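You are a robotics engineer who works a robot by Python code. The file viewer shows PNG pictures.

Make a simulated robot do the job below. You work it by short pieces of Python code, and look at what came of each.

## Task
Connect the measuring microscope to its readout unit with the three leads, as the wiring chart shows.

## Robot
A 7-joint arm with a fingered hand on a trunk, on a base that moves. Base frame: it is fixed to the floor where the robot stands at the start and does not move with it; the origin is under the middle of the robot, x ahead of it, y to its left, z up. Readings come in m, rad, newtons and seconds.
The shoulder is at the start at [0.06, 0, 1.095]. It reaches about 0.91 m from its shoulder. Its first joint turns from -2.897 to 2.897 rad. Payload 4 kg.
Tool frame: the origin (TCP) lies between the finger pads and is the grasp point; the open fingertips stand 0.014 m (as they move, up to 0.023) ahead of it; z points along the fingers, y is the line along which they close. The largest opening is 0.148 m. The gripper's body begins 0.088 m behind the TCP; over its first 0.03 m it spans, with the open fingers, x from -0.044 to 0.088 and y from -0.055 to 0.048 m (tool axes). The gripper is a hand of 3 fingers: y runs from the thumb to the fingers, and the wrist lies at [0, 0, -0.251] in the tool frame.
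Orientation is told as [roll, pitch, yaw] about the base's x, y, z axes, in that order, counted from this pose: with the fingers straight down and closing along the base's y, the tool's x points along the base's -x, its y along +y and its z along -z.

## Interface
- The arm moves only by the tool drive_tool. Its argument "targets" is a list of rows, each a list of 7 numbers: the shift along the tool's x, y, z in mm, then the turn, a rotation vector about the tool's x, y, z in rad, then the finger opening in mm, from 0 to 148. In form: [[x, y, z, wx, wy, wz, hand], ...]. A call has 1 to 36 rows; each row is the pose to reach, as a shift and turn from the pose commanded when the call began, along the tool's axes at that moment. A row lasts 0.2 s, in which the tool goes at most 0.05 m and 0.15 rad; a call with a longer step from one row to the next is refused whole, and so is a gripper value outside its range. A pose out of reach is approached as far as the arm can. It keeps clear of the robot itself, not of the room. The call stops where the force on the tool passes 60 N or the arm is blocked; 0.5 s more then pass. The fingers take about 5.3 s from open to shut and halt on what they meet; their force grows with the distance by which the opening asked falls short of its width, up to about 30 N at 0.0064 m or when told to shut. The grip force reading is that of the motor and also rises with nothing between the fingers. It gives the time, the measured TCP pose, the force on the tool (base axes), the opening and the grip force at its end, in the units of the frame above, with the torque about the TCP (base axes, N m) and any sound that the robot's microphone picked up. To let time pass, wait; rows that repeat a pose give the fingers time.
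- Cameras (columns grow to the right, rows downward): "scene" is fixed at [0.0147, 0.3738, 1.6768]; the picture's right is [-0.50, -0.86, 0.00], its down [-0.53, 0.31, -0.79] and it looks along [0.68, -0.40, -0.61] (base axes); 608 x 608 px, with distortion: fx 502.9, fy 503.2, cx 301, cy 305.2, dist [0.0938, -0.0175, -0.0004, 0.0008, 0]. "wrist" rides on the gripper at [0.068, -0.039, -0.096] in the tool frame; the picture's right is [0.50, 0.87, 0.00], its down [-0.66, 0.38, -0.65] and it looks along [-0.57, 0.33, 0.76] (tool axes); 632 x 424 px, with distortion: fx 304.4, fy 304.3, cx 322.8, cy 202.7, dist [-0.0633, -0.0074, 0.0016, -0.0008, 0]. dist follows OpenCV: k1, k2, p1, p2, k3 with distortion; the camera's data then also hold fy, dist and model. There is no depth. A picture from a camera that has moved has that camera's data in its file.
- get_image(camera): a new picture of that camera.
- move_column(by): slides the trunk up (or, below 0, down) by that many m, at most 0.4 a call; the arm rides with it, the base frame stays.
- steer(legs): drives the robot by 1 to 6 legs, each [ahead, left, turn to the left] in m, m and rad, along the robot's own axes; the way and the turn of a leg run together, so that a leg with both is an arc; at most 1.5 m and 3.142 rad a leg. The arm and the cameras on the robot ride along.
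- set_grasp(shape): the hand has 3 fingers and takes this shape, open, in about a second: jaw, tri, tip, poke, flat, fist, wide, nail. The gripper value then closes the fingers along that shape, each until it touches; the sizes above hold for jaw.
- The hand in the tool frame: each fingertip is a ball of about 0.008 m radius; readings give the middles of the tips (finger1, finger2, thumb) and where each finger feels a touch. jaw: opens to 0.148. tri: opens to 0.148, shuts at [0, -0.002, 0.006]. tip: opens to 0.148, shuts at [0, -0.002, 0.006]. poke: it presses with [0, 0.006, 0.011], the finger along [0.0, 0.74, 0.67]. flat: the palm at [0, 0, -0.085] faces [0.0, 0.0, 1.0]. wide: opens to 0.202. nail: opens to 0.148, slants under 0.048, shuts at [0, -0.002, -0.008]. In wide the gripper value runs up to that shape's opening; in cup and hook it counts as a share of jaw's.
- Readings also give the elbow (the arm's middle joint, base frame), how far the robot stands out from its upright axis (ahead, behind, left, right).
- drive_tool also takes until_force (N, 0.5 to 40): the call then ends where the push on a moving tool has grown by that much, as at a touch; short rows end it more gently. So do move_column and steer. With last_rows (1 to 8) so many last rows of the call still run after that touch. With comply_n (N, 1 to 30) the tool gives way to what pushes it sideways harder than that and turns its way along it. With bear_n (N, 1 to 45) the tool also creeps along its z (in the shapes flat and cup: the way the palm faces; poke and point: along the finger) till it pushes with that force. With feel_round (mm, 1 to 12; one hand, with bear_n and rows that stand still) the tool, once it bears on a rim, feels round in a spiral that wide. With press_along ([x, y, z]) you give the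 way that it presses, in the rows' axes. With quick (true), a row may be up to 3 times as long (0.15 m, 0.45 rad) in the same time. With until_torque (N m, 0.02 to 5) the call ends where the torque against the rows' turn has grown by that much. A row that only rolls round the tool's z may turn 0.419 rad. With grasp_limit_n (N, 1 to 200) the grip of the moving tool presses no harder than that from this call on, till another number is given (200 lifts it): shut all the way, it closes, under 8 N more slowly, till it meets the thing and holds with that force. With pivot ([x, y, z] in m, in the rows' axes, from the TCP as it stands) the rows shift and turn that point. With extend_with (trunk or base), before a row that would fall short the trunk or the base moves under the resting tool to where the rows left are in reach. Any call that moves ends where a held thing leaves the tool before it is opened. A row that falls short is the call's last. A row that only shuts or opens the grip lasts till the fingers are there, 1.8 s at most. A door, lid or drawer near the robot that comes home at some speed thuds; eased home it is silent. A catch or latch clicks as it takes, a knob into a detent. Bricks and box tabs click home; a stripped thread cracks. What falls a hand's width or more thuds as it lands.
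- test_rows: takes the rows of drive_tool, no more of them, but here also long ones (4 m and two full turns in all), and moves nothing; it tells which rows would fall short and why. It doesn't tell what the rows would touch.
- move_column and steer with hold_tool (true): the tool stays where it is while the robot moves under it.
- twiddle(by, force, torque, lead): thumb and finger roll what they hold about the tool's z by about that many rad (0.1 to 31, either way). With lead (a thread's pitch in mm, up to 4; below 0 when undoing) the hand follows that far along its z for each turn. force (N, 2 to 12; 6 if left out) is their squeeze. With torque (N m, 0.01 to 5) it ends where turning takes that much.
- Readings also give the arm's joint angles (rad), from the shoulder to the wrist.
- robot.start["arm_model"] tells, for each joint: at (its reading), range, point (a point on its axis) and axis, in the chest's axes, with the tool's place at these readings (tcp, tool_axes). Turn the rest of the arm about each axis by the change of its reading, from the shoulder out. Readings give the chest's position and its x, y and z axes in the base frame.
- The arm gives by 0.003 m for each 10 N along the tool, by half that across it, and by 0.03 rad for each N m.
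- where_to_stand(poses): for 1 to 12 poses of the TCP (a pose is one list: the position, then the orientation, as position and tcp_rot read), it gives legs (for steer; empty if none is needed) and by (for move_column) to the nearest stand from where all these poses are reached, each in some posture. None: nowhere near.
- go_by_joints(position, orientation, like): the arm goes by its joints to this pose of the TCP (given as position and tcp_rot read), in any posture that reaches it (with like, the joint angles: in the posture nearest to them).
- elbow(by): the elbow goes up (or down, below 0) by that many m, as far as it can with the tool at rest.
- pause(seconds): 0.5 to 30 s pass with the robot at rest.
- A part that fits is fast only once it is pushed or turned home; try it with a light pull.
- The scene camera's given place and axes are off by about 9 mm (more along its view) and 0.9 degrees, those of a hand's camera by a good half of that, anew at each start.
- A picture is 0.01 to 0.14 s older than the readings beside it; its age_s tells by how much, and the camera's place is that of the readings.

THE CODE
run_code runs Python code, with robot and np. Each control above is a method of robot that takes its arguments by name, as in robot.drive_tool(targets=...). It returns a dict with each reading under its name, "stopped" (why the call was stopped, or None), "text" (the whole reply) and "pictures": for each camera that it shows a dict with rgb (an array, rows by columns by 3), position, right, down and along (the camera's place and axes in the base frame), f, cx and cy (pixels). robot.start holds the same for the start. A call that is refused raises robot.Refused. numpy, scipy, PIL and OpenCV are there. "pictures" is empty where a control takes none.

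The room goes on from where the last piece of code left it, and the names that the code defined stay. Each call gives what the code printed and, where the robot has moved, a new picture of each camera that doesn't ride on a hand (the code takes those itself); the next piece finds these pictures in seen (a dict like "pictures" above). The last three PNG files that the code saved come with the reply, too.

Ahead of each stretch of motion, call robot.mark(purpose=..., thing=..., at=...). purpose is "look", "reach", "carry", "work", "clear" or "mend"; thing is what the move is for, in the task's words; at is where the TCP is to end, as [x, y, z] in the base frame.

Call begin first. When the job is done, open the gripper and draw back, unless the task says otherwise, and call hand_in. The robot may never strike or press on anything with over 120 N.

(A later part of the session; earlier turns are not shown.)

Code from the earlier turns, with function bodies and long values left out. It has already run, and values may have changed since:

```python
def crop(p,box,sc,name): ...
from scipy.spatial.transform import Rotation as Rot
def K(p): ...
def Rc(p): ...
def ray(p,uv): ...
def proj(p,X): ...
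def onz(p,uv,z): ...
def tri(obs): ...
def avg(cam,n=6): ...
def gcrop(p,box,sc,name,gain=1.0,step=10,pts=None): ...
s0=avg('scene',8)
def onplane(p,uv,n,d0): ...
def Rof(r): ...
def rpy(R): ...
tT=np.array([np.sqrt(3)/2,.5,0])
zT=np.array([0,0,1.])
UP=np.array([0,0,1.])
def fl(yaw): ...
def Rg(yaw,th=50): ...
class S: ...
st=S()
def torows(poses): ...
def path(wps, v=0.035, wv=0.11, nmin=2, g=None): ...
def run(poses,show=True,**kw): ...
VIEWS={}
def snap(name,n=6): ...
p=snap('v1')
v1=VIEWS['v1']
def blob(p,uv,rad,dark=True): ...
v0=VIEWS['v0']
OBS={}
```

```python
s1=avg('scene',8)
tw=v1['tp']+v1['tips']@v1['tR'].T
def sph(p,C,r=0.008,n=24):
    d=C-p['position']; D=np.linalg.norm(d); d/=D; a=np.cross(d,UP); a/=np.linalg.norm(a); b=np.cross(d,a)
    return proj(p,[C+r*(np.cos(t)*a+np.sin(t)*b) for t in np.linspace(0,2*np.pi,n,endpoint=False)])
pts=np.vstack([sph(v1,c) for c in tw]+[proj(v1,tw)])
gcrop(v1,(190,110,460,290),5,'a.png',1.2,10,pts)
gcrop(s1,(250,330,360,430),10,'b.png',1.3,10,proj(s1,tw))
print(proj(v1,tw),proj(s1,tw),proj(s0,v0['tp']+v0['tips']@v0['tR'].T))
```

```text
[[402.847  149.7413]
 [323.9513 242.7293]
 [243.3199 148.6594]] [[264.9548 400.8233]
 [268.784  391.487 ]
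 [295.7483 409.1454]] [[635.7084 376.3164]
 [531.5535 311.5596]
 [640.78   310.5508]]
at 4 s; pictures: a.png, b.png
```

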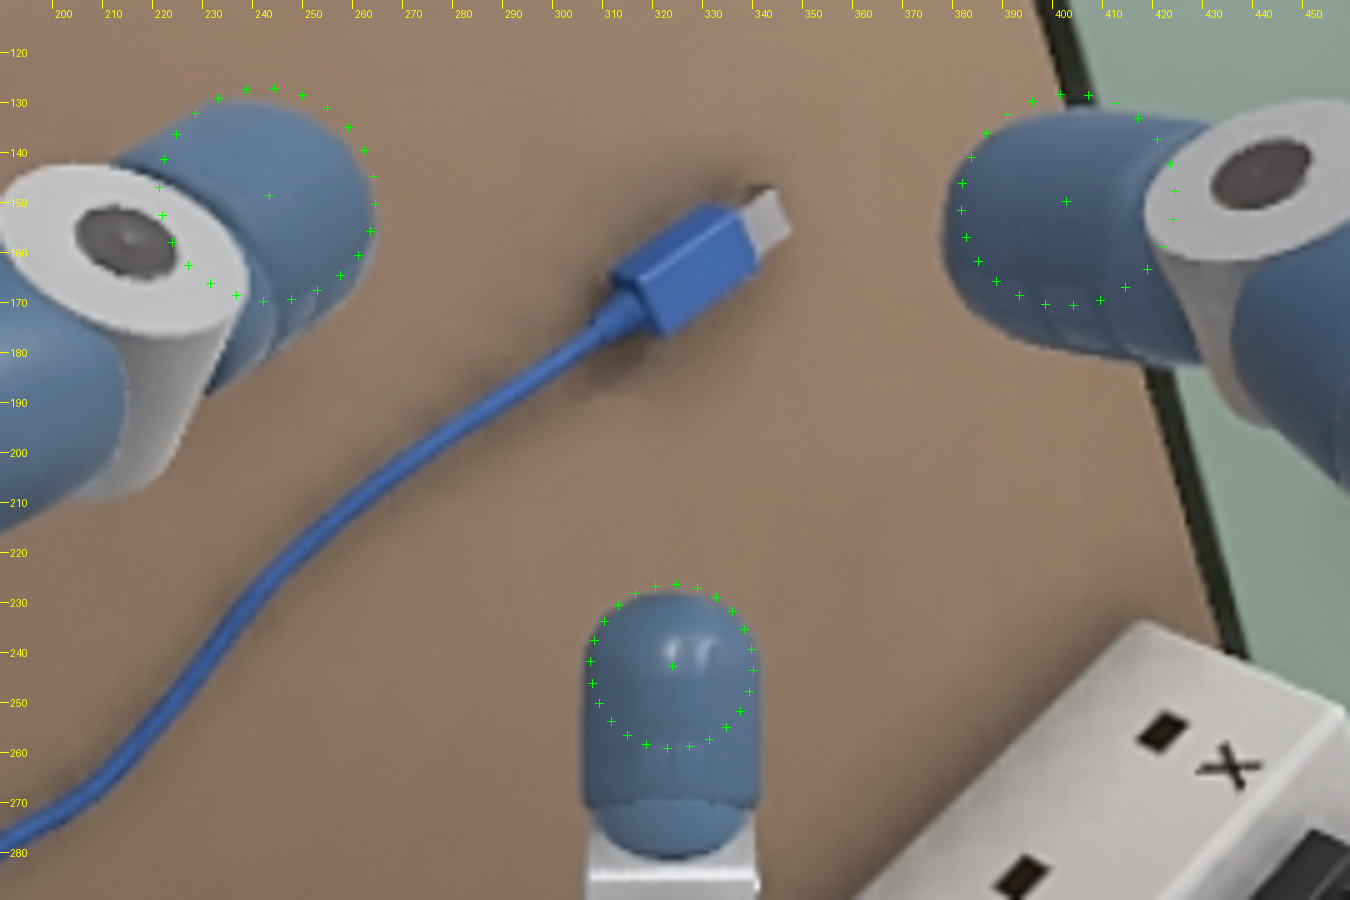

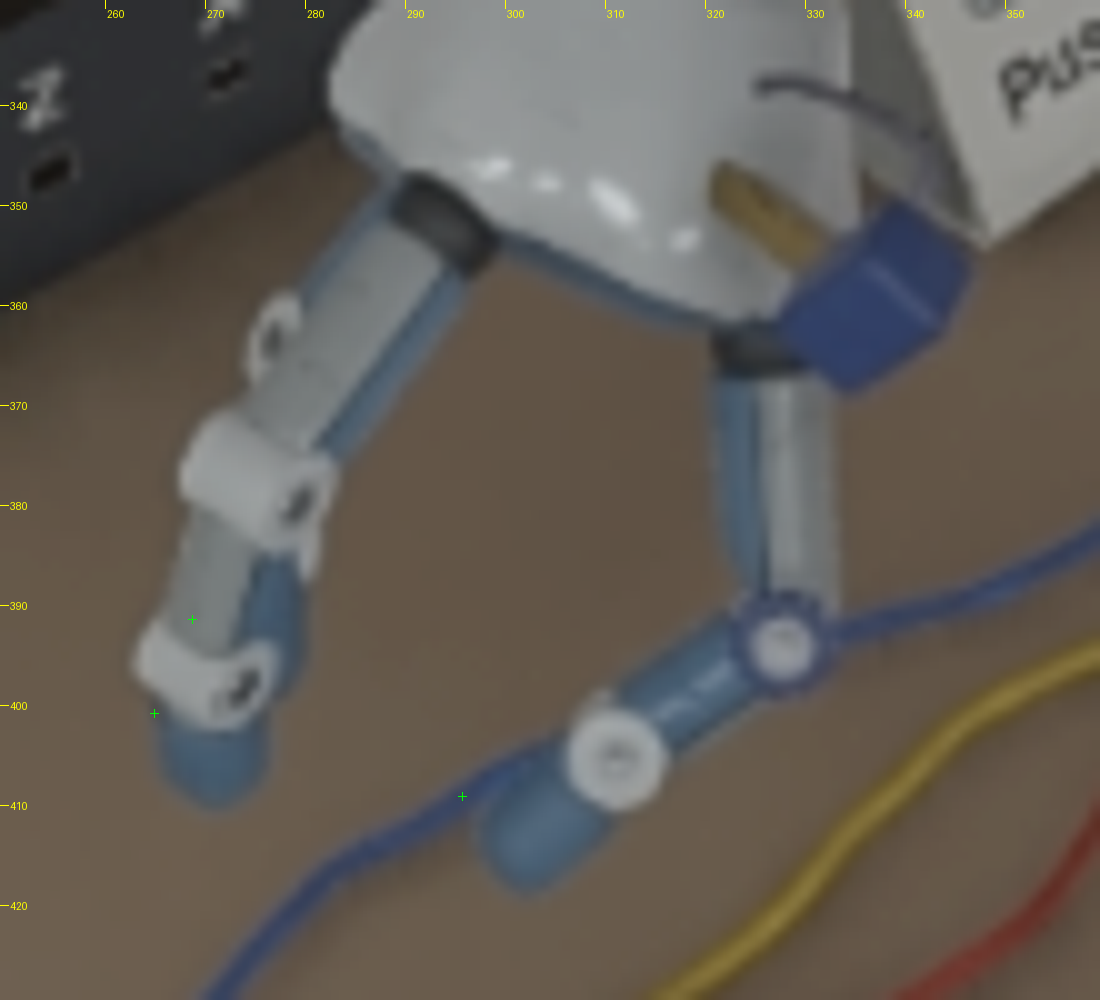

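```python
from scipy.optimize import least_squares
CT=np.array([0.0678,-0.0392,-0.096]); CR=v0['tR'].T@Rc(v0)
CR=Rot.from_matrix([v['tR'].T@Rc(v) for v in VIEWS.values()]).mean().as_matrix()
cal=np.zeros(12); VD={}
def toolpose(v):
    R=Rc(v)@CR.T; R=Rot.from_matrix([R,v['tR']]).mean().as_matrix()
    return (v['position']-R@CT+v['tp'])/2,R
def mk(p,pos,R):
    q=dict(p); q.update(position=pos,right=R[:,0],down=R[:,1],along=R[:,2]); return q
def WC(v,c=None,d=None):
    if isinstance(v,str):
        if d is None: d=VD.get(v)
        v=VIEWS[v]
    c=cal if c is None else c
    if 'pose' not in v: v['pose']=toolpose(v)
    p,R=v['pose']
    if d is not None: p=p+d[:3]; R=Rot.from_rotvec(d[3:]).as_matrix()@R
    q=mk(v,p+R@(CT+c[:3]),R@Rot.from_rotvec(c[3:6]).as_matrix()@CR); q['P']=p; q['R']=R; return q
def SC(p=None,c=None):
    c=cal if c is None else c; p=s0 if p is None else p
    return mk(p,s0['position']+c[6:9],Rot.from_rotvec(c[9:12]).as_matrix()@Rc(s0))
def TC(c=None,p=None):
    c=cal if c is None else c
    return mk(v0 if p is None else p,CT+c[:3],Rot.from_rotvec(c[3:6]).as_matrix()@CR)
TIPW=[(v1['tips'][0],(401,154.5)),(v1['tips'][1],(324,245.5)),(v1['tips'][2],(241.5,152.5)),(v0['tips'][1],(324.5,297))]
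TIPS=[('v1',0,(271,405)),('v1',2,(302.7,413.3)),('v0',1,(538.5,314))]
OBS['bL']={'v0':(414.3,257.6),'v1':(330,164.3),'s':(221.5,462.5)}
OBS['yL']={'v0':(392.8,233.7),'s':(279,455.7)}
OBS['rL']={'v0':(368.5,217.2),'s':(318,444.7)}
OBS['rX']={'v0':blob(v0,(286,288.5),4),'s':blob(s0,(272,337),4)}
OBS['rZ']={'v1':(265.5,414),'s':blob(s0,(254.5,346.7),4)}
OBS['chart']={'v0':(249,233.5),'s':(349,354)}
def BA(extra=None,verbose=True):
    global cal,VD,PT
    names=list(OBS); vs=sorted({k for o in OBS.values() for k in o if k!='s'})
    X0=[tri([(SC() if k=='s' else WC(k),np.array(uv,float)) for k,uv in OBS[n].items()])[0] for n in names]
    def un(x): return x[:12],{k:x[12+6*i:18+6*i] for i,k in enumerate(vs)},dict(zip(names,x[12+6*len(vs):].reshape(-1,3)))
    def res(x):
        c,D,Pn=un(x); cams={k:WC(k,c,D[k]) for k in vs}; cams['s']=SC(None,c)
        r=[c/np.array([.003]*3+[.005]*3+[.007]*3+[.01]*3)]+[D[k]/np.array([.0005]*3+[.001]*3) for k in vs]
        for k,cam in cams.items():
            ns=[n for n in names if k in OBS[n]]
            r.append(((proj(cam,[Pn[n] for n in ns])-np.array([OBS[n][k] for n in ns]))/0.4).ravel())
        for X,uv in TIPW: r.append((proj(TC(c),X)[0]-uv)/1.5)
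        for k,i,uv in TIPS: r.append((proj(cams['s'],cams[k]['P']+cams[k]['R']@VIEWS[k]['tips'][i])[0]-uv)/0.8)
        r.append([(Pn['mX'][2]-Pn['mY'][2])/1e-4,(Pn['mL'][2]-Pn['mY'][2])/1e-4,(Pn['rX'][2]-Pn['rZ'][2])/1e-4])
        r.append((Pn['mX']+Pn['mL']-2*Pn['mY'])[:2]/3e-4)
        if extra: r.append(extra(c,cams,Pn))
        return np.concatenate(r)
    sol=least_squares(res,np.r_[cal,np.zeros(6*len(vs)),np.ravel(X0)],x_scale=1e-3,loss='soft_l1',f_scale=2)
    cal,VD,PT=un(sol.x)
    if verbose:
        sd=np.sqrt(np.diag(np.linalg.inv(sol.jac.T@sol.jac)))
        print('cost',sol.cost,'cal',cal,'\nsd',sd[:12])
        for n in names: print(n,PT[n],un(sd)[2][n],{k:np.round(proj(SC() if k=='s' else WC(k),PT[n])[0]-uv,1).tolist() for k,uv in OBS[n].items()})
BA()
```

```text
cost 10.412008011407508 cal [ 0.0013  0.0001  0.0008  0.0032 -0.0004  0.0077  0.0042 -0.0009  0.0052  0.0078 -0.0018  0.0072] 
sd [0.0007 0.0005 0.001  0.003  0.0028 0.0027 0.0032 0.0042 0.0033 0.0043 0.0032 0.0042]
mX [0.766  0.3182 0.8976] [0.0021 0.0018 0.0021] {'v0': [-0.3, -0.0], 'v1': [0.2, 0.1], 's': [0.1, 0.3]}
mY [0.7773 0.2595 0.8976] [0.0021 0.0016 0.0021] {'v0': [-0.2, -0.0], 'v1': [0.1, 0.1], 's': [0.1, 0.3]}
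mL [0.7886 0.2007 0.8976] [0.0023 0.0014 0.0021] {'v0': [-0.0, 0.0], 'v1': [0.1, 0.1], 's': [0.1, 0.3]}
bL [0.5904 0.2249 0.8718] [0.0012 0.0013 0.002 ] {'v0': [0.0, 0.2], 'v1': [-0.2, -0.1], 's': [-0.3, -0.2]}
yL [0.5488 0.1253 0.8717] [0.0015 0.0011 0.0021] {'v0': [0.0, -0.0], 's': [-0.0, -0.0]}
rL [0.534  0.0483 0.8709] [0.0015 0.0011 0.002 ] {'v0': [0.1, -0.3], 's': [-0.1, -0.2]}
rX [ 0.8303 -0.0055  0.8964] [0.0033 0.0014 0.0029] {'v0': [0.0, 0.1], 's': [0.0, 0.0]}
rZ [0.8207 0.0455 0.8964] [0.0035 0.0011 0.0029] {'v1': [-0.0, -0.0], 's': [-0.1, -0.0]}
chart [ 0.7235 -0.1533  0.8588] [0.003  0.0012 0.0031] {'v0': [-0.0, 0.0], 's': [0.0, 0.0]}
at 4 s; pictures: none, as the robot has not moved
```

```python
Q=-0.5*0.0185*tT+0.005*zT
def tcp_for(pinch,R,Qt=None): return np.array(pinch)-R@(Q if Qt is None else Qt)
f,l=fl(99); R=Rg(99,50)
pin=np.r_[PT['bL'][:2],0.868]-0.006*f
r=run(path([(tcp_for(pin+UP*0.035-0.005*f,R),R)],v=0.03,g=42))
v2=snap('v2'); gcrop(v2,(0,0,632,424),2,'a.png',1.2,50)
```

```text
t: 6.2
position: [0.5927, 0.2165, 0.914]
tcp_rot: [0.537, 0.728, -0.68]
ft_force: [-0.5, 0.1, -0.9]
torque: [0.0, 0.0, -0.01]
grip_width: 0.0411
grip_force: 0.0
shape: jaw
fingertips: [[0.0249, 0.0144, 0.0062], [-0.025, 0.0135, 0.0058], [0.0001, -0.0298, 0.0056]]
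joint angles: [-0.18, 0.97, -0.218, 1.328, 1.112, 1.304, -1.22]
elbow: [0.353, 0.0462, 1.2566]
joints allow a turn about the tool's z of: [4.189, -2.967]
trunk travel left (down, up): [-0.53, 0.06]
robot x, y, heading: [-0.0017, 0.0031, 0.004]
stands out: [0.68, 0.285, 0.319, 0.261]
chest position: [0.0005, 0.0005, 1.0947]
chest axes: [[1.0, 0.0, -0.0002], [0.0, 1.0, 0.0], [0.0002, 0.0, 1.0]]
meas-cmd [0.9404 0.3565 0.7002] [0.0014 0.0022 0.0022]
at 6 s; pictures: scene, a.png
```

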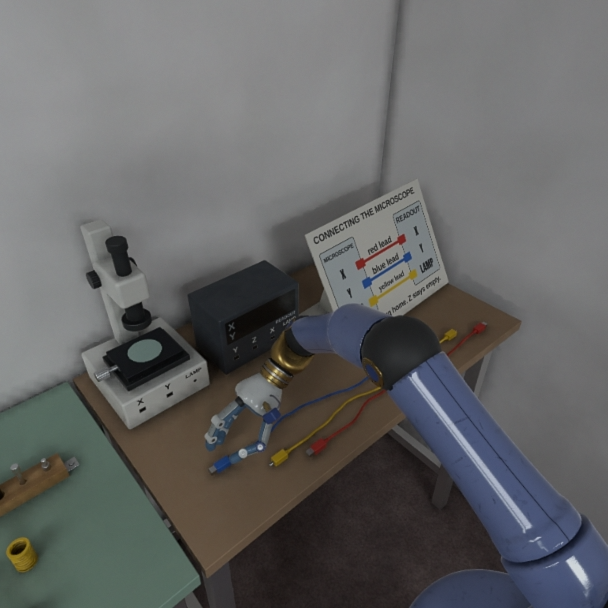

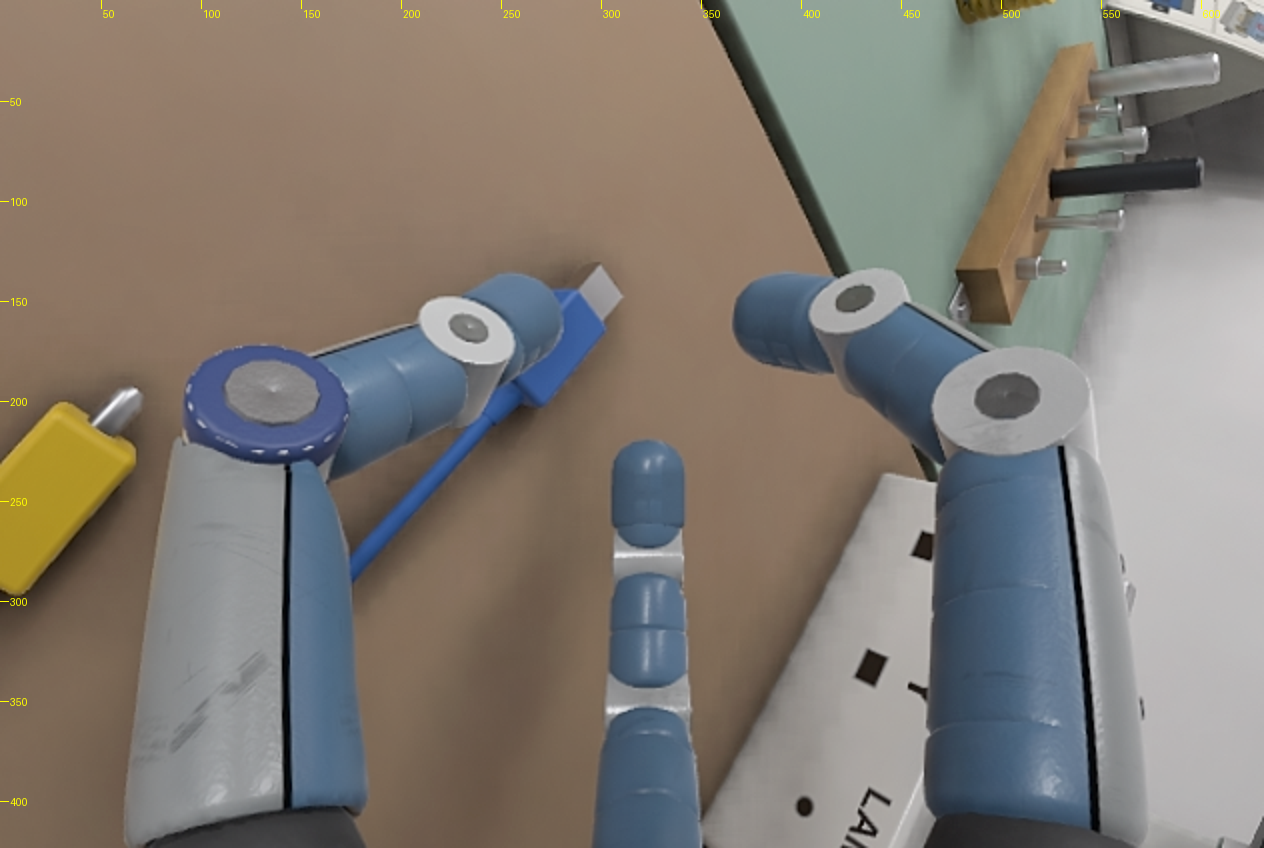

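```python
gcrop(v2,(235,120,325,220),10,'a.png',1.2,10)
gcrop(v2,(0,180,100,310),8,'b.png',1.2,10)
gcrop(v2,(380,300,480,424),8,'c.png',2.0,10)
OBS['mY']['v2']=blob(v2,(435,333.5),13); OBS['mL']['v2']=blob(v2,(402,403),9)
BA()
```

```text
cost 10.836604428317841 cal [ 0.0012  0.0001  0.0007  0.0035 -0.0001  0.0074  0.0031 -0.0016  0.0061  0.0087 -0.0018  0.0087] 
sd [0.0007 0.0005 0.001  0.0026 0.0026 0.0026 0.0028 0.0042 0.0031 0.0041 0.0031 0.0038]
mX [0.7668 0.3194 0.8966] [0.0018 0.0013 0.0014] {'v0': [-0.3, -0.0], 'v1': [0.1, 0.1], 's': [0.0, 0.3]}
mY [0.7781 0.2605 0.8966] [0.0018 0.0011 0.0014] {'v0': [-0.2, -0.0], 'v1': [0.1, 0.0], 's': [0.0, 0.3], 'v2': [-0.1, 0.0]}
mL [0.7894 0.2016 0.8966] [0.0019 0.0009 0.0014] {'v0': [-0.0, 0.0], 'v1': [0.1, 0.1], 's': [0.1, 0.3], 'v2': [0.1, 0.1]}
bL [0.5905 0.2256 0.871 ] [0.0012 0.001  0.0016] {'v0': [0.1, 0.2], 'v1': [-0.2, -0.1], 's': [-0.2, -0.2]}
yL [0.549  0.1258 0.8709] [0.0014 0.001  0.0018] {'v0': [0.0, -0.1], 's': [-0.0, -0.0]}
rL [0.5342 0.0487 0.8702] [0.0014 0.001  0.0018] {'v0': [0.1, -0.3], 's': [-0.1, -0.2]}
rX [ 0.8315 -0.005   0.8952] [0.0028 0.0012 0.0024] {'v0': [-0.0, 0.1], 's': [0.0, 0.0]}
rZ [0.822  0.0458 0.8952] [0.003  0.001  0.0024] {'v1': [-0.0, -0.1], 's': [0.0, -0.1]}
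chart [ 0.7245 -0.1531  0.8578] [0.0027 0.0011 0.0027] {'v0': [-0.0, 0.0], 's': [0.0, 0.1]}
at 6 s; pictures: a.png, b.png, c.png
```

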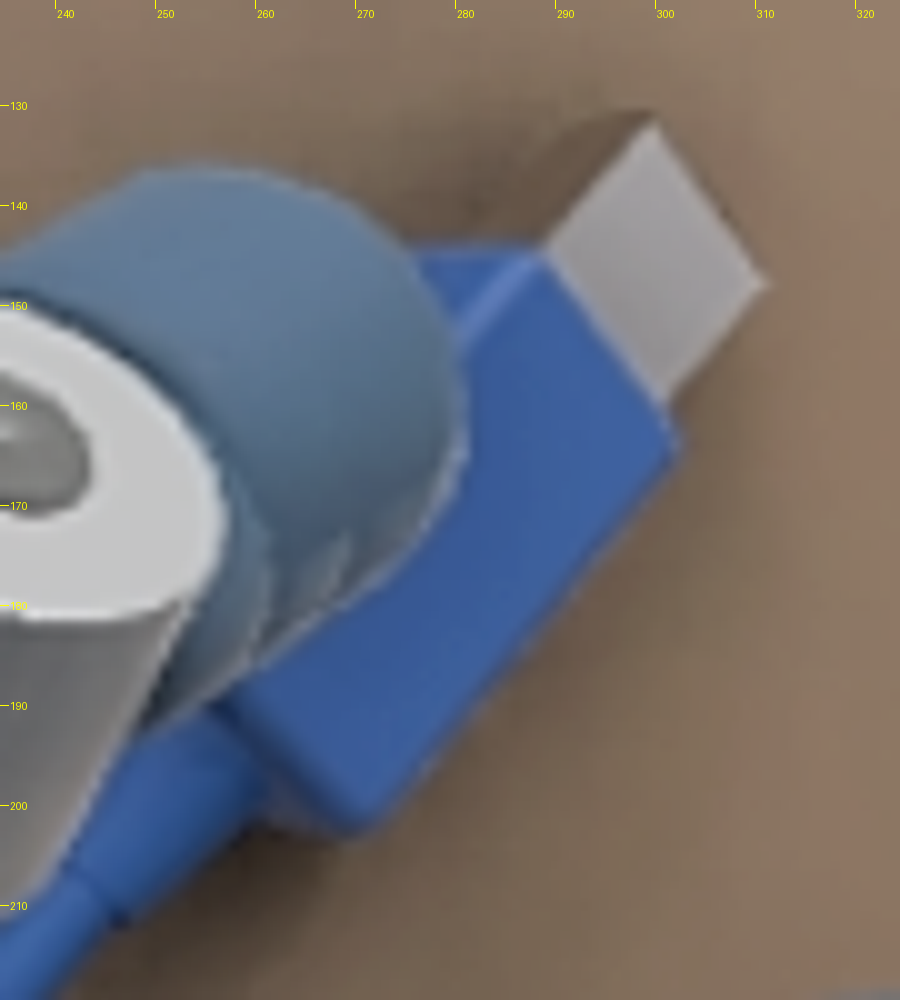

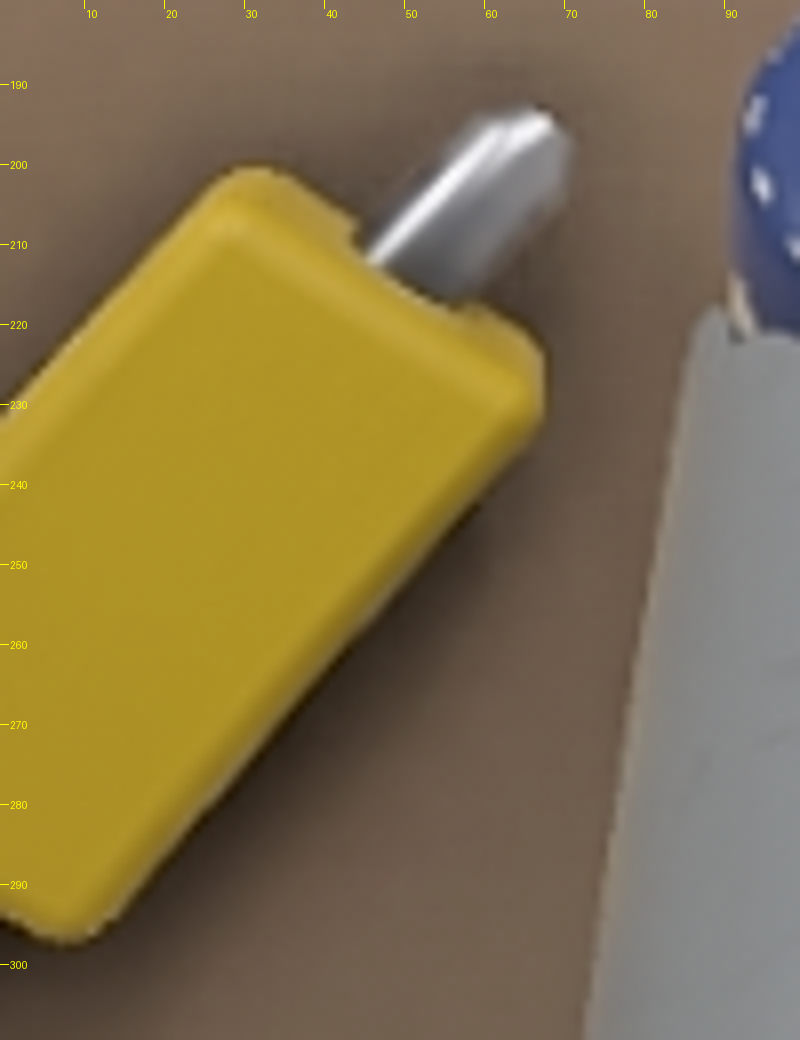

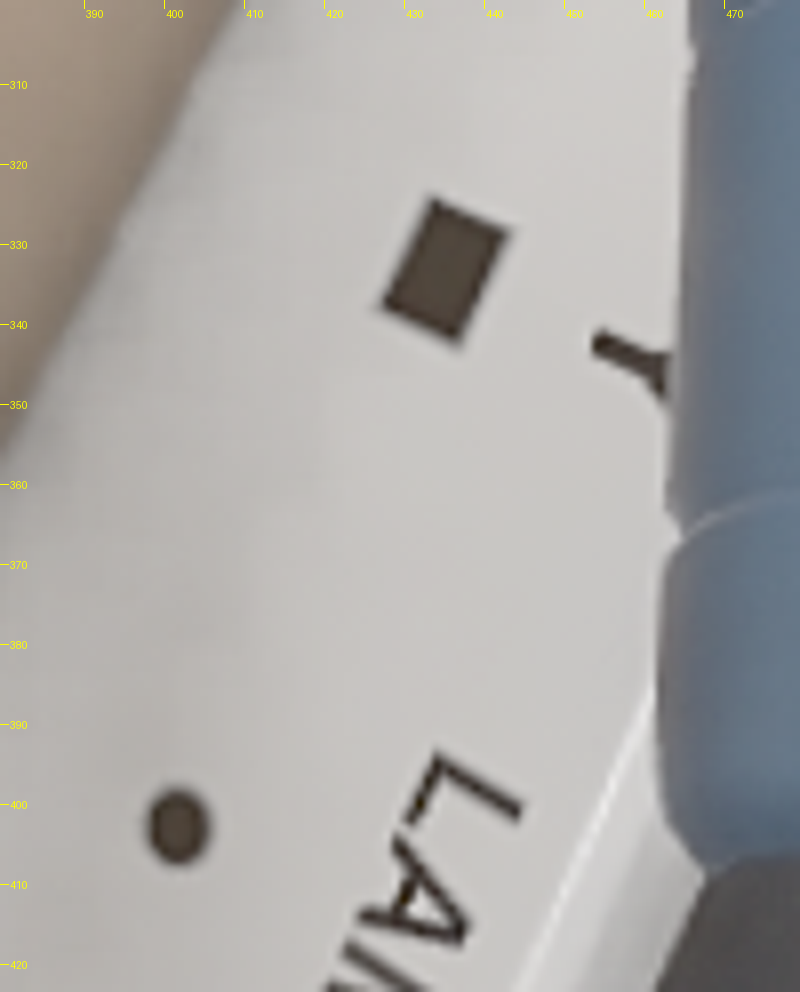

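```python
OBS['bt1']={'v1':(344.5,146.7),'v2':(299.8,131.3)}; OBS['bt2']={'v1':(348,156),'v2':(311.3,147.8)}
OBS['bb1']={'v1':(337.3,151.7),'v2':(288.7,144.5)}; OBS['bb2']={'v1':(341.8,163.3),'v2':(303.2,165)}; OBS['bb3']={'v1':(322.7,177.8),'v2':(270.7,203.7)}
OBS['yf']={'v0':(398.6,235),'v2':(47,218),'s':(273,460)}
BA()
c2=WC('v2'); pf,pl=fl(10.9)
h=np.array([onplane(c2,uv,pf,pf@PT['mY']) for uv in [(433.2,323.7),(443.5,328.2),(437,343),(426.5,337.7)]])-PT['mY']
print(h@np.array([pl,UP]).T*1000)
h=np.array([onplane(c2,uv,pf,pf@PT['mY']) for uv in [(397.6,403),(406,403),(401.8,397.7),(401.8,407.8),(380,358),(409,301)]])-PT['mL']
print(h@np.array([pl,UP]).T*1000)
for k in ['bt1','bt2','bb1','bb2','bb3']: print(k,(PT[k]-PT['bL'])@np.array([f,l,UP]).T*1000)
c1=WC('v1')
for uv in [(310.3,163.7),(330,149.6)]: print((onplane(c1,uv,l,l@PT['bL']+0.0075)-PT['bL'])@np.array([f,l,UP]).T*1000)
y=np.array([onz(c2,uv,PT['yf'][2]) for uv in [(27,205),(68.5,231),(9,299)]]); print(y,np.linalg.norm(np.diff(y,axis=0),axis=1))
y=np.array([onz(c2,uv,PT['yf'][2]-0.0055) for uv in [(68.5,194.5),(43.5,208),(58,217.5)]]); print(y,np.linalg.norm(np.diff(y,axis=0),axis=1))
```

```text
cost 11.775940848218628 cal [ 0.0012  0.0001  0.0008  0.0036 -0.0002  0.0075  0.003  -0.0019  0.0058  0.0086 -0.0019  0.0091] 
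sd [0.0007 0.0005 0.0009 0.0025 0.0026 0.0026 0.0028 0.004  0.003  0.0041 0.0031 0.0036]
mX [0.7667 0.3193 0.8966] [0.0015 0.0012 0.0013] {'v0': [-0.3, -0.0], 'v1': [0.1, 0.1], 's': [0.0, 0.3]}
mY [0.778  0.2605 0.8966] [0.0015 0.001  0.0013] {'v0': [-0.1, -0.0], 'v1': [0.2, 0.0], 's': [0.0, 0.3], 'v2': [-0.1, 0.0]}
mL [0.7893 0.2016 0.8966] [0.0016 0.0009 0.0013] {'v0': [0.0, 0.0], 'v1': [0.2, 0.1], 's': [0.1, 0.3], 'v2': [0.0, 0.1]}
bL [0.5904 0.2255 0.8711] [0.001  0.001  0.0015] {'v0': [0.1, 0.2], 'v1': [-0.2, -0.1], 's': [-0.2, -0.2]}
yL [0.549  0.1257 0.8709] [0.0013 0.0009 0.0017] {'v0': [0.0, -0.1], 's': [-0.0, -0.0]}
rL [0.5342 0.0486 0.8702] [0.0013 0.0009 0.0017] {'v0': [0.1, -0.3], 's': [-0.1, -0.2]}
rX [ 0.8316 -0.005   0.8951] [0.0025 0.0012 0.0023] {'v0': [-0.0, 0.0], 's': [0.0, 0.0]}
rZ [0.8221 0.0458 0.8951] [0.0027 0.001  0.0023] {'v1': [-0.0, -0.0], 's': [0.0, -0.1]}
chart [ 0.7246 -0.1531  0.8577] [0.0025 0.0011 0.0026] {'v0': [-0.0, 0.1], 's': [0.0, 0.1]}
bt1 [0.5804 0.2506 0.8689] [0.0049 0.0093 0.0138] {'v1': [-0.0, 0.0], 'v2': [0.0, -0.0]}
bt2 [0.5954 0.2574 0.8617] [0.1424 0.2267 0.3299] {'v1': [0.0, 0.1], 'v2': [-0.0, -0.0]}
bb1 [0.5852 0.245  0.8609] [0.0046 0.0076 0.0125] {'v1': [-0.0, 0.0], 'v2': [0.0, -0.0]}
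bb2 [0.5958 0.2406 0.8714] [0.0065 0.0087 0.014 ] {'v1': [0.1, 0.1], 'v2': [-0.1, -0.0]}
bb3 [0.5997 0.2116 0.8727] [0.0022 0.0019 0.0042] {'v1': [-0.3, -0.3], 'v2': [0.1, 0.1]}
yf [0.5464 0.1397 0.8709] [0.0008 0.0008 0.0015] {'v0': [-0.2, 0.0], 'v2': [-0.0, -0.0], 's': [-0.0, -0.0]}
[[ 6.9394 -4.8402]
 [ 6.9497  4.6189]
 [-6.3844  4.8019]
 [-6.1977 -4.9291]]
[[ -1.7806  -2.9602]
 [  1.7049   2.9012]
 [  3.2296  -1.8412]
 [ -2.9288   1.6219]
 [ 20.336  -34.0216]
 [ 77.1906 -34.3666]]
bt1 [26.3734  5.9756 -2.1932]
bt2 [30.7605 -9.9205 -9.4489]
bb1 [ 20.1573   2.0908 -10.1757]
bb2 [14.1224 -7.7579  0.2723]
bb3 [-15.1048  -7.0106   1.6103]
[-14.789    7.5    -12.9604]
[ 14.7094   7.5    -14.0584]
[[0.5392 0.1382 0.8709]
 [0.5542 0.1415 0.8709]
 [0.5598 0.1126 0.8709]] [0.0154 0.0294]
[[0.5446 0.1495 0.8654]
 [0.5435 0.1405 0.8654]
 [0.549  0.1416 0.8654]] [0.0091 0.0057]
at 6 s; pictures: none, as the robot has not moved
```

```python
BOBS={k:OBS.pop(k) for k in ['bt1','bt2','bb1','bb2','bb3']}
G=np.array([f,l,UP])
for k,z in [('bb1',0),('bb2',0),('bb3',0),('bt1',-.003),('bt2',-.003),('bt1',-.002),('bt2',-.002)]:
    print(k,z,[(G@(onz(WC(v),uv,PT['bL'][2]+z)-PT['bL'])*1000).round(1) for v,uv in BOBS[k].items()])
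for uv in [(289,143.7),(301,159.7)]: print((G@(onz(c2,uv,PT['bL'][2]-0.003)-PT['bL'])*1000).round(1))
print((G@(c2['P']+v2['tips']@c2['R'].T-PT['bL']).T).T*1000)
gcrop(v2,(270,120,320,170),20,'a.png',1.2,5)
```

```text
bb1 0 [array([14.3,  7.1,  0. ]), array([14.7,  6.6,  0. ])]
bb2 0 [array([14.2, -7.7,  0. ]), array([14.3, -8. ,  0. ])]
bb3 0 [array([-14.2,  -8.4,   0. ]), array([-14.6,  -7.8,   0. ])]
bt1 -0.003 [array([26.9,  5.6, -3. ]), array([26.9,  5.6, -3. ])]
bt2 -0.003 [array([26.8, -6.4, -3. ]), array([26.8, -6.5, -3. ])]
bt1 -0.002 [array([26.3,  6.1, -2. ]), array([26.3,  6.1, -2. ])]
bt2 -0.002 [array([26.2, -5.9, -2. ]), array([26.2, -6. , -2. ])]
[16.8  5.5 -3. ]
[16.8 -6.4 -3. ]
[[ 13.2172  -1.0976  60.8217]
 [-15.0517 -25.2263  27.5102]
 [-15.2094  24.8219  27.8193]]
at 6 s; pictures: a.png
```

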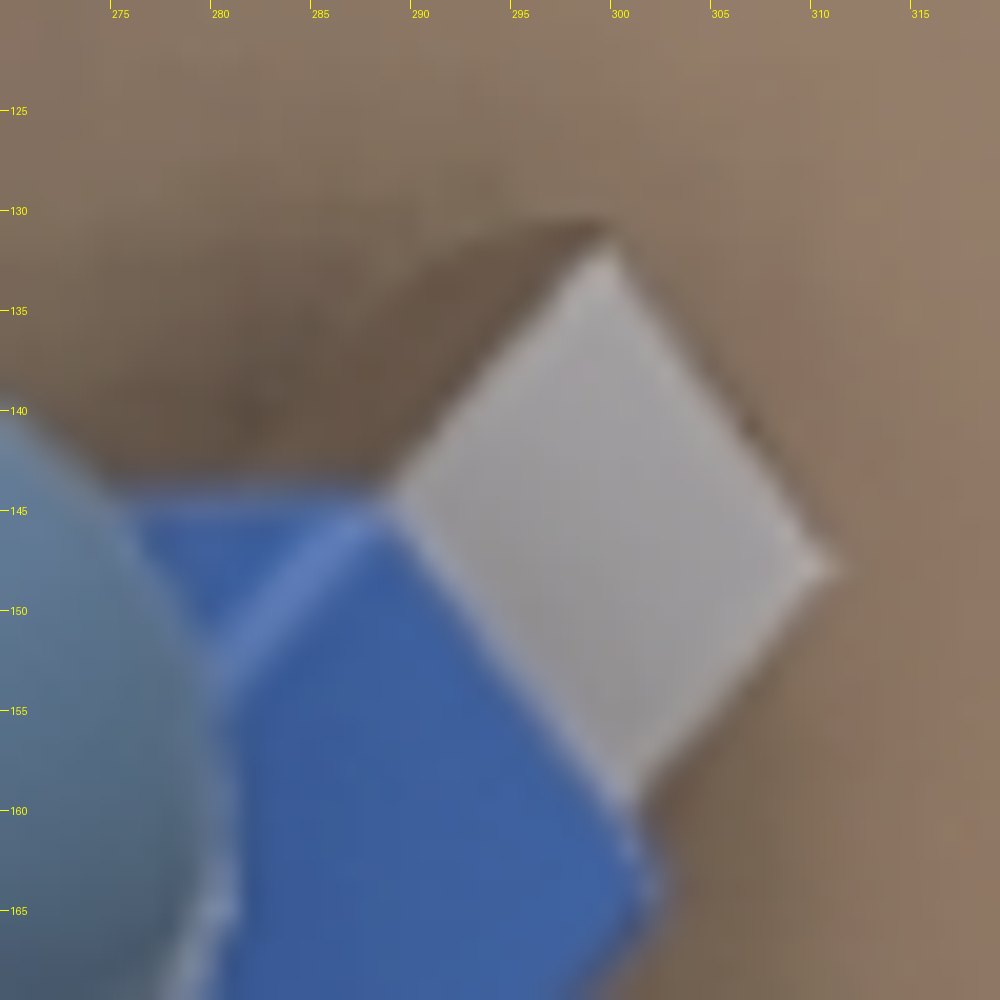

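```python
def Qr(g): return -0.5*(0.008+g/2000)*tT+0.0058*zT
ZT=0.857
f,l=fl(99); R=Rg(99,50)
pin=np.r_[PT['bL'][:2],ZT+0.008]-0.008*f-0.0005*l
ps=path([(tcp_for(pin+UP*0.004,R,Qr(31)),R)],v=0.008,g=31)
ps+=[(tcp_for(pin+UP*dz,R,Qr(31)),R,31) for dz in (0.003,0.002,0.001,0,-0.001,-0.002,-0.003)]
r=run(ps,until_force=3)
v3=snap('v3'); gcrop(v3,(180,90,460,300),4,'a.png',1.2,20)
print(np.array(r['position'])+np.array(r['fingertips'])@Rof(r).T)
```

```text
t: 8.7
position: [0.593, 0.2212, 0.8818]
tcp_rot: [0.536, 0.726, -0.681]
ft_force: [1.0, 0.1, 3.1]
torque: [0.02, 0.04, 0.01]
grip_width: 0.0299
grip_force: 0.2
shape: jaw
fingertips: [[0.0201, 0.0111, 0.0069], [-0.0201, 0.0116, 0.0059], [0.0005, -0.0213, 0.0053]]
touch: [-, -, [-0.0048, -0.0227, 0.0149]]
joint angles: [-0.173, 1.03, -0.195, 1.316, 1.126, 1.262, -1.257]
elbow: [0.3656, 0.0447, 1.2378]
joints allow a turn about the tool's z of: [4.189, -2.793]
trunk travel left (down, up): [-0.53, 0.06]
robot x, y, heading: [-0.0017, 0.0031, 0.004]
stands out: [0.68, 0.285, 0.319, 0.261]
chest position: [0.0003, 0.0006, 1.0947]
chest axes: [[1.0, 0.0, 0.0], [0.0, 1.0, -0.0001], [0.0, 0.0001, 1.0]]
stopped in row 8: the force on the tool changed by as much as was asked; the commanded pose now lies on the row's line, as far along as the tool got
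meas-cmd [1.3465 0.4875 7.0708] [-0.0004  0.0011  0.0018]
[[0.5894 0.2409 0.8949]
 [0.6133 0.2215 0.8691]
 [0.5749 0.2158 0.8706]]
at 9 s; pictures: scene, a.png
```

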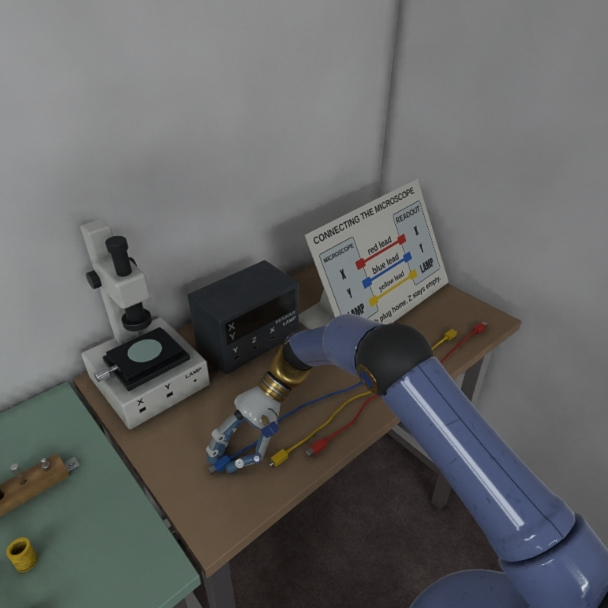

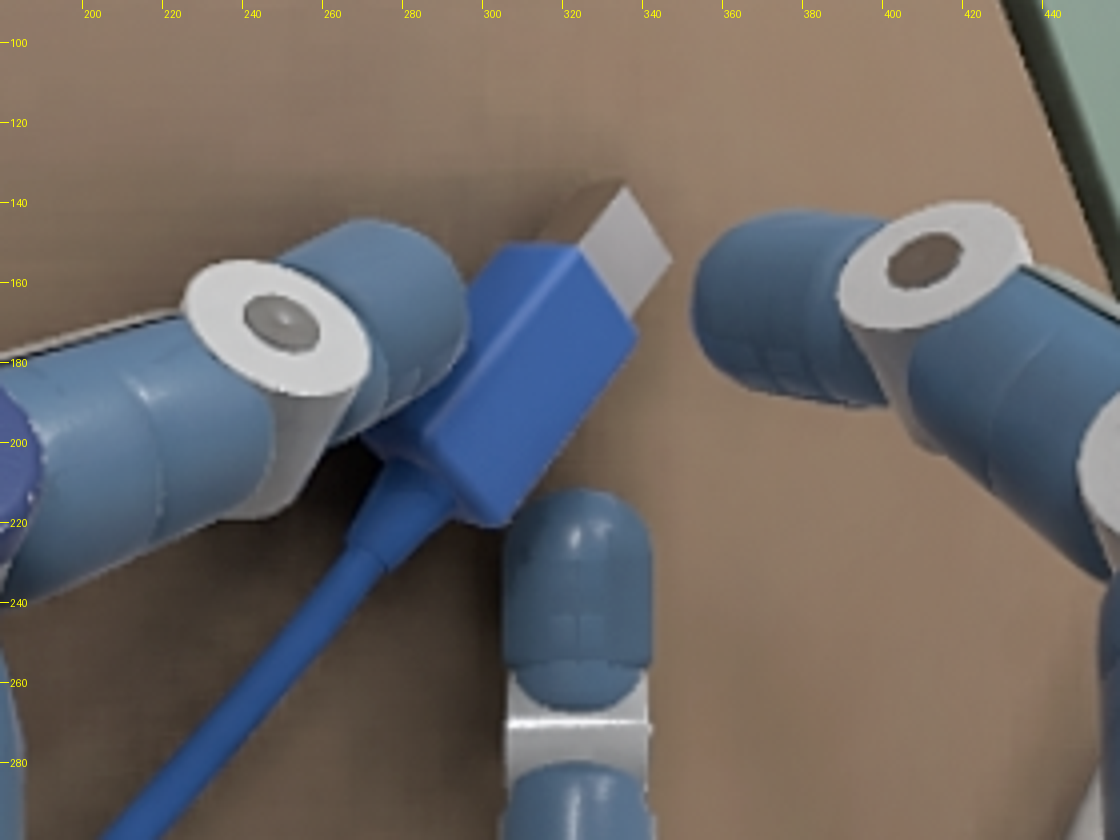

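```python
print(np.array(r['position'])+Rof(r)@np.array([-0.0048,-0.0227,0.0149]))
gcrop(v3,(260,125,360,235),10,'a.png',1.2,10)
for k,uv in {'bt1':(335.5,135.3),'bt2':(347.5,154.2),'bb1':(323.7,150.5),'bb2':(339,174),'bb3':(304,221.7)}.items():
    BOBS[k]['v3']=uv; OBS[k]=BOBS[k]
BA()
for k in ['bt1','bt2','bb1','bb2','bb3']: print(k,(PT[k]-PT['bL'])@np.array([f,l,UP]).T*1000)
```

```text
[0.5757 0.2199 0.8604]
cost 13.723592116380061 cal [ 0.0013  0.      0.0008  0.0029 -0.0002  0.0077  0.0031 -0.0018  0.0062  0.0092 -0.002   0.0087] 
sd [0.0007 0.0005 0.0009 0.0024 0.0024 0.0026 0.0028 0.004  0.003  0.004  0.003  0.0035]
mX [0.7672 0.3195 0.8967] [0.0015 0.0012 0.0013] {'v0': [-0.3, -0.0], 'v1': [0.1, 0.1], 's': [-0.0, 0.3]}
mY [0.7784 0.2606 0.8967] [0.0014 0.001  0.0013] {'v0': [-0.1, -0.0], 'v1': [0.2, 0.0], 's': [0.0, 0.3], 'v2': [-0.1, 0.0]}
mL [0.7897 0.2017 0.8967] [0.0015 0.0009 0.0013] {'v0': [-0.0, 0.0], 'v1': [0.2, 0.1], 's': [0.1, 0.3], 'v2': [0.0, 0.1]}
bL [0.5907 0.2257 0.8712] [0.001  0.001  0.0015] {'v0': [0.1, 0.2], 'v1': [-0.2, -0.1], 's': [-0.2, -0.2]}
yL [0.5492 0.1259 0.871 ] [0.0012 0.0009 0.0017] {'v0': [0.0, -0.1], 's': [-0.0, -0.0]}
rL [0.5344 0.0487 0.8702] [0.0013 0.0009 0.0017] {'v0': [0.1, -0.3], 's': [-0.1, -0.2]}
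rX [ 0.8319 -0.005   0.895 ] [0.0025 0.0012 0.0023] {'v0': [-0.0, 0.0], 's': [0.0, 0.0]}
rZ [0.8224 0.0458 0.895 ] [0.0027 0.001  0.0023] {'v1': [-0.0, -0.0], 's': [0.0, -0.1]}
chart [ 0.7247 -0.1531  0.8576] [0.0025 0.0011 0.0026] {'v0': [-0.0, 0.1], 's': [0.0, 0.1]}
yf [0.5465 0.1399 0.8709] [0.0007 0.0007 0.0014] {'v0': [-0.2, 0.0], 'v2': [-0.0, -0.0], 's': [-0.0, -0.0]}
bt1 [0.5812 0.2515 0.8678] [0.0014 0.0024 0.0032] {'v1': [-0.1, 0.1], 'v2': [0.0, 0.3], 'v3': [0.0, -0.3]}
bt2 [0.5929 0.2532 0.8681] [0.0016 0.0023 0.0031] {'v1': [-0.0, 0.1], 'v2': [-0.0, 0.1], 'v3': [0.0, -0.1]}
bb1 [0.5824 0.2403 0.8692] [0.0015 0.0023 0.0034] {'v1': [0.3, 0.1], 'v2': [-0.1, -0.0], 'v3': [-0.0, 0.0]}
bb2 [0.5971 0.2423 0.8692] [0.0017 0.0021 0.0031] {'v1': [0.1, 0.1], 'v2': [-0.0, -0.2], 'v3': [-0.1, 0.2]}
bb3 [0.6004 0.2123 0.8717] [0.0016 0.0013 0.0027] {'v1': [-0.3, -0.3], 'v2': [0.2, -0.0], 'v3': [-0.1, 0.1]}
bt1 [27.003   5.3491 -3.3969]
bt2 [26.8368 -6.5557 -3.1066]
bb1 [15.7248  5.8492 -1.9529]
bb2 [15.4199 -8.9361 -1.9748]
bb3 [-14.6945  -7.5349   0.5506]
at 9 s; pictures: a.png
```

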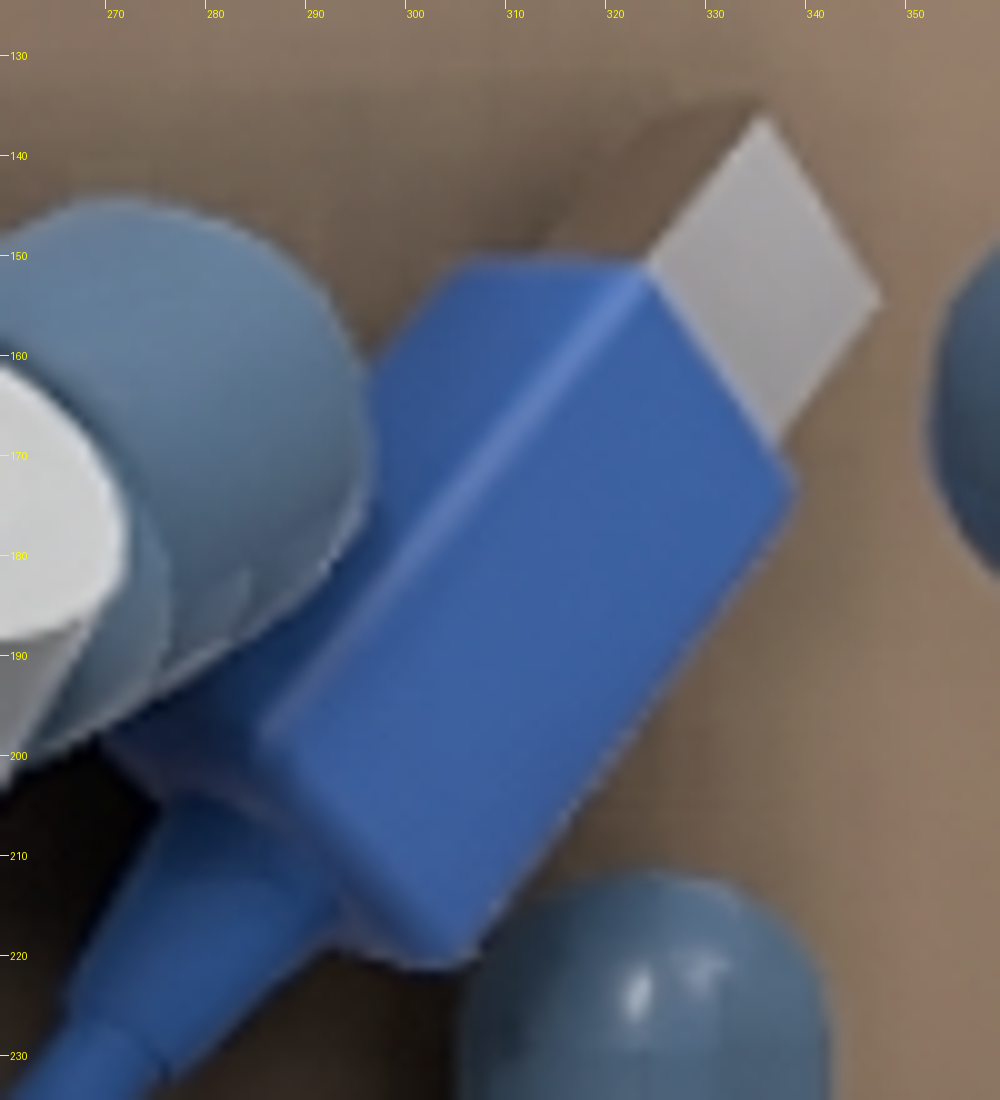

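```python
ZT=0.8603
p0=st.p.copy(); R=st.R
dq=R@(Qr(31)-Qr(22))
ps=[(p0+dq*a+0.0008*l*a,R,g) for a,g in [(0.4,27),(0.8,23),(1,19),(1,0),(1,0)]]
r=run(ps,grasp_limit_n=22)
v4=snap('v4'); gcrop(v4,(180,90,460,300),4,'a.png',1.2,20)
print((G@(np.array(r['position'])+np.array(r['fingertips'])@Rof(r).T-np.r_[PT['bL'][:2],ZT]).T).T*1000)
```

```text
t: 10.2
position: [0.5919, 0.2181, 0.8793]
tcp_rot: [0.538, 0.726, -0.681]
ft_force: [1.6, -0.9, 3.1]
mean force: [0.85, -0.15, 2.68]
torque: [0.03, -0.01, -0.03]
grip_width: 0.0221
grip_force: 21.6
shape: jaw
fingertips: [[0.0031, 0.0016, -0.0021], [-0.012, 0.0085, 0.0026], [0.0003, -0.0137, 0.0042]]
touch: [[-0.0022, 0.0006, 0.0063], [-0.0096, 0.0033, 0.0029], [-0.0015, -0.01, 0.0046]]
joint angles: [-0.169, 1.031, -0.194, 1.325, 1.127, 1.26, -1.267]
elbow: [0.3625, 0.045, 1.2379]
joints allow a turn about the tool's z of: [4.189, -2.793]
trunk travel left (down, up): [-0.53, 0.06]
robot x, y, heading: [-0.0017, 0.0031, 0.004]
stands out: [0.679, 0.285, 0.319, 0.261]
chest position: [0.0003, 0.0004, 1.0948]
chest axes: [[1.0, -0.0001, 0.0], [0.0001, 1.0, 0.0001], [0.0, -0.0001, 1.0]]
meas-cmd [-0.5367 -1.5461 -0.7767] [ 0.0012 -0.0009 -0.0013]
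[[ -7.0387   0.1308  23.0198]
 [ -9.6117 -13.3953  12.6209]
 [ -8.6853  11.981   11.252 ]]
at 10 s; pictures: scene, a.png
```

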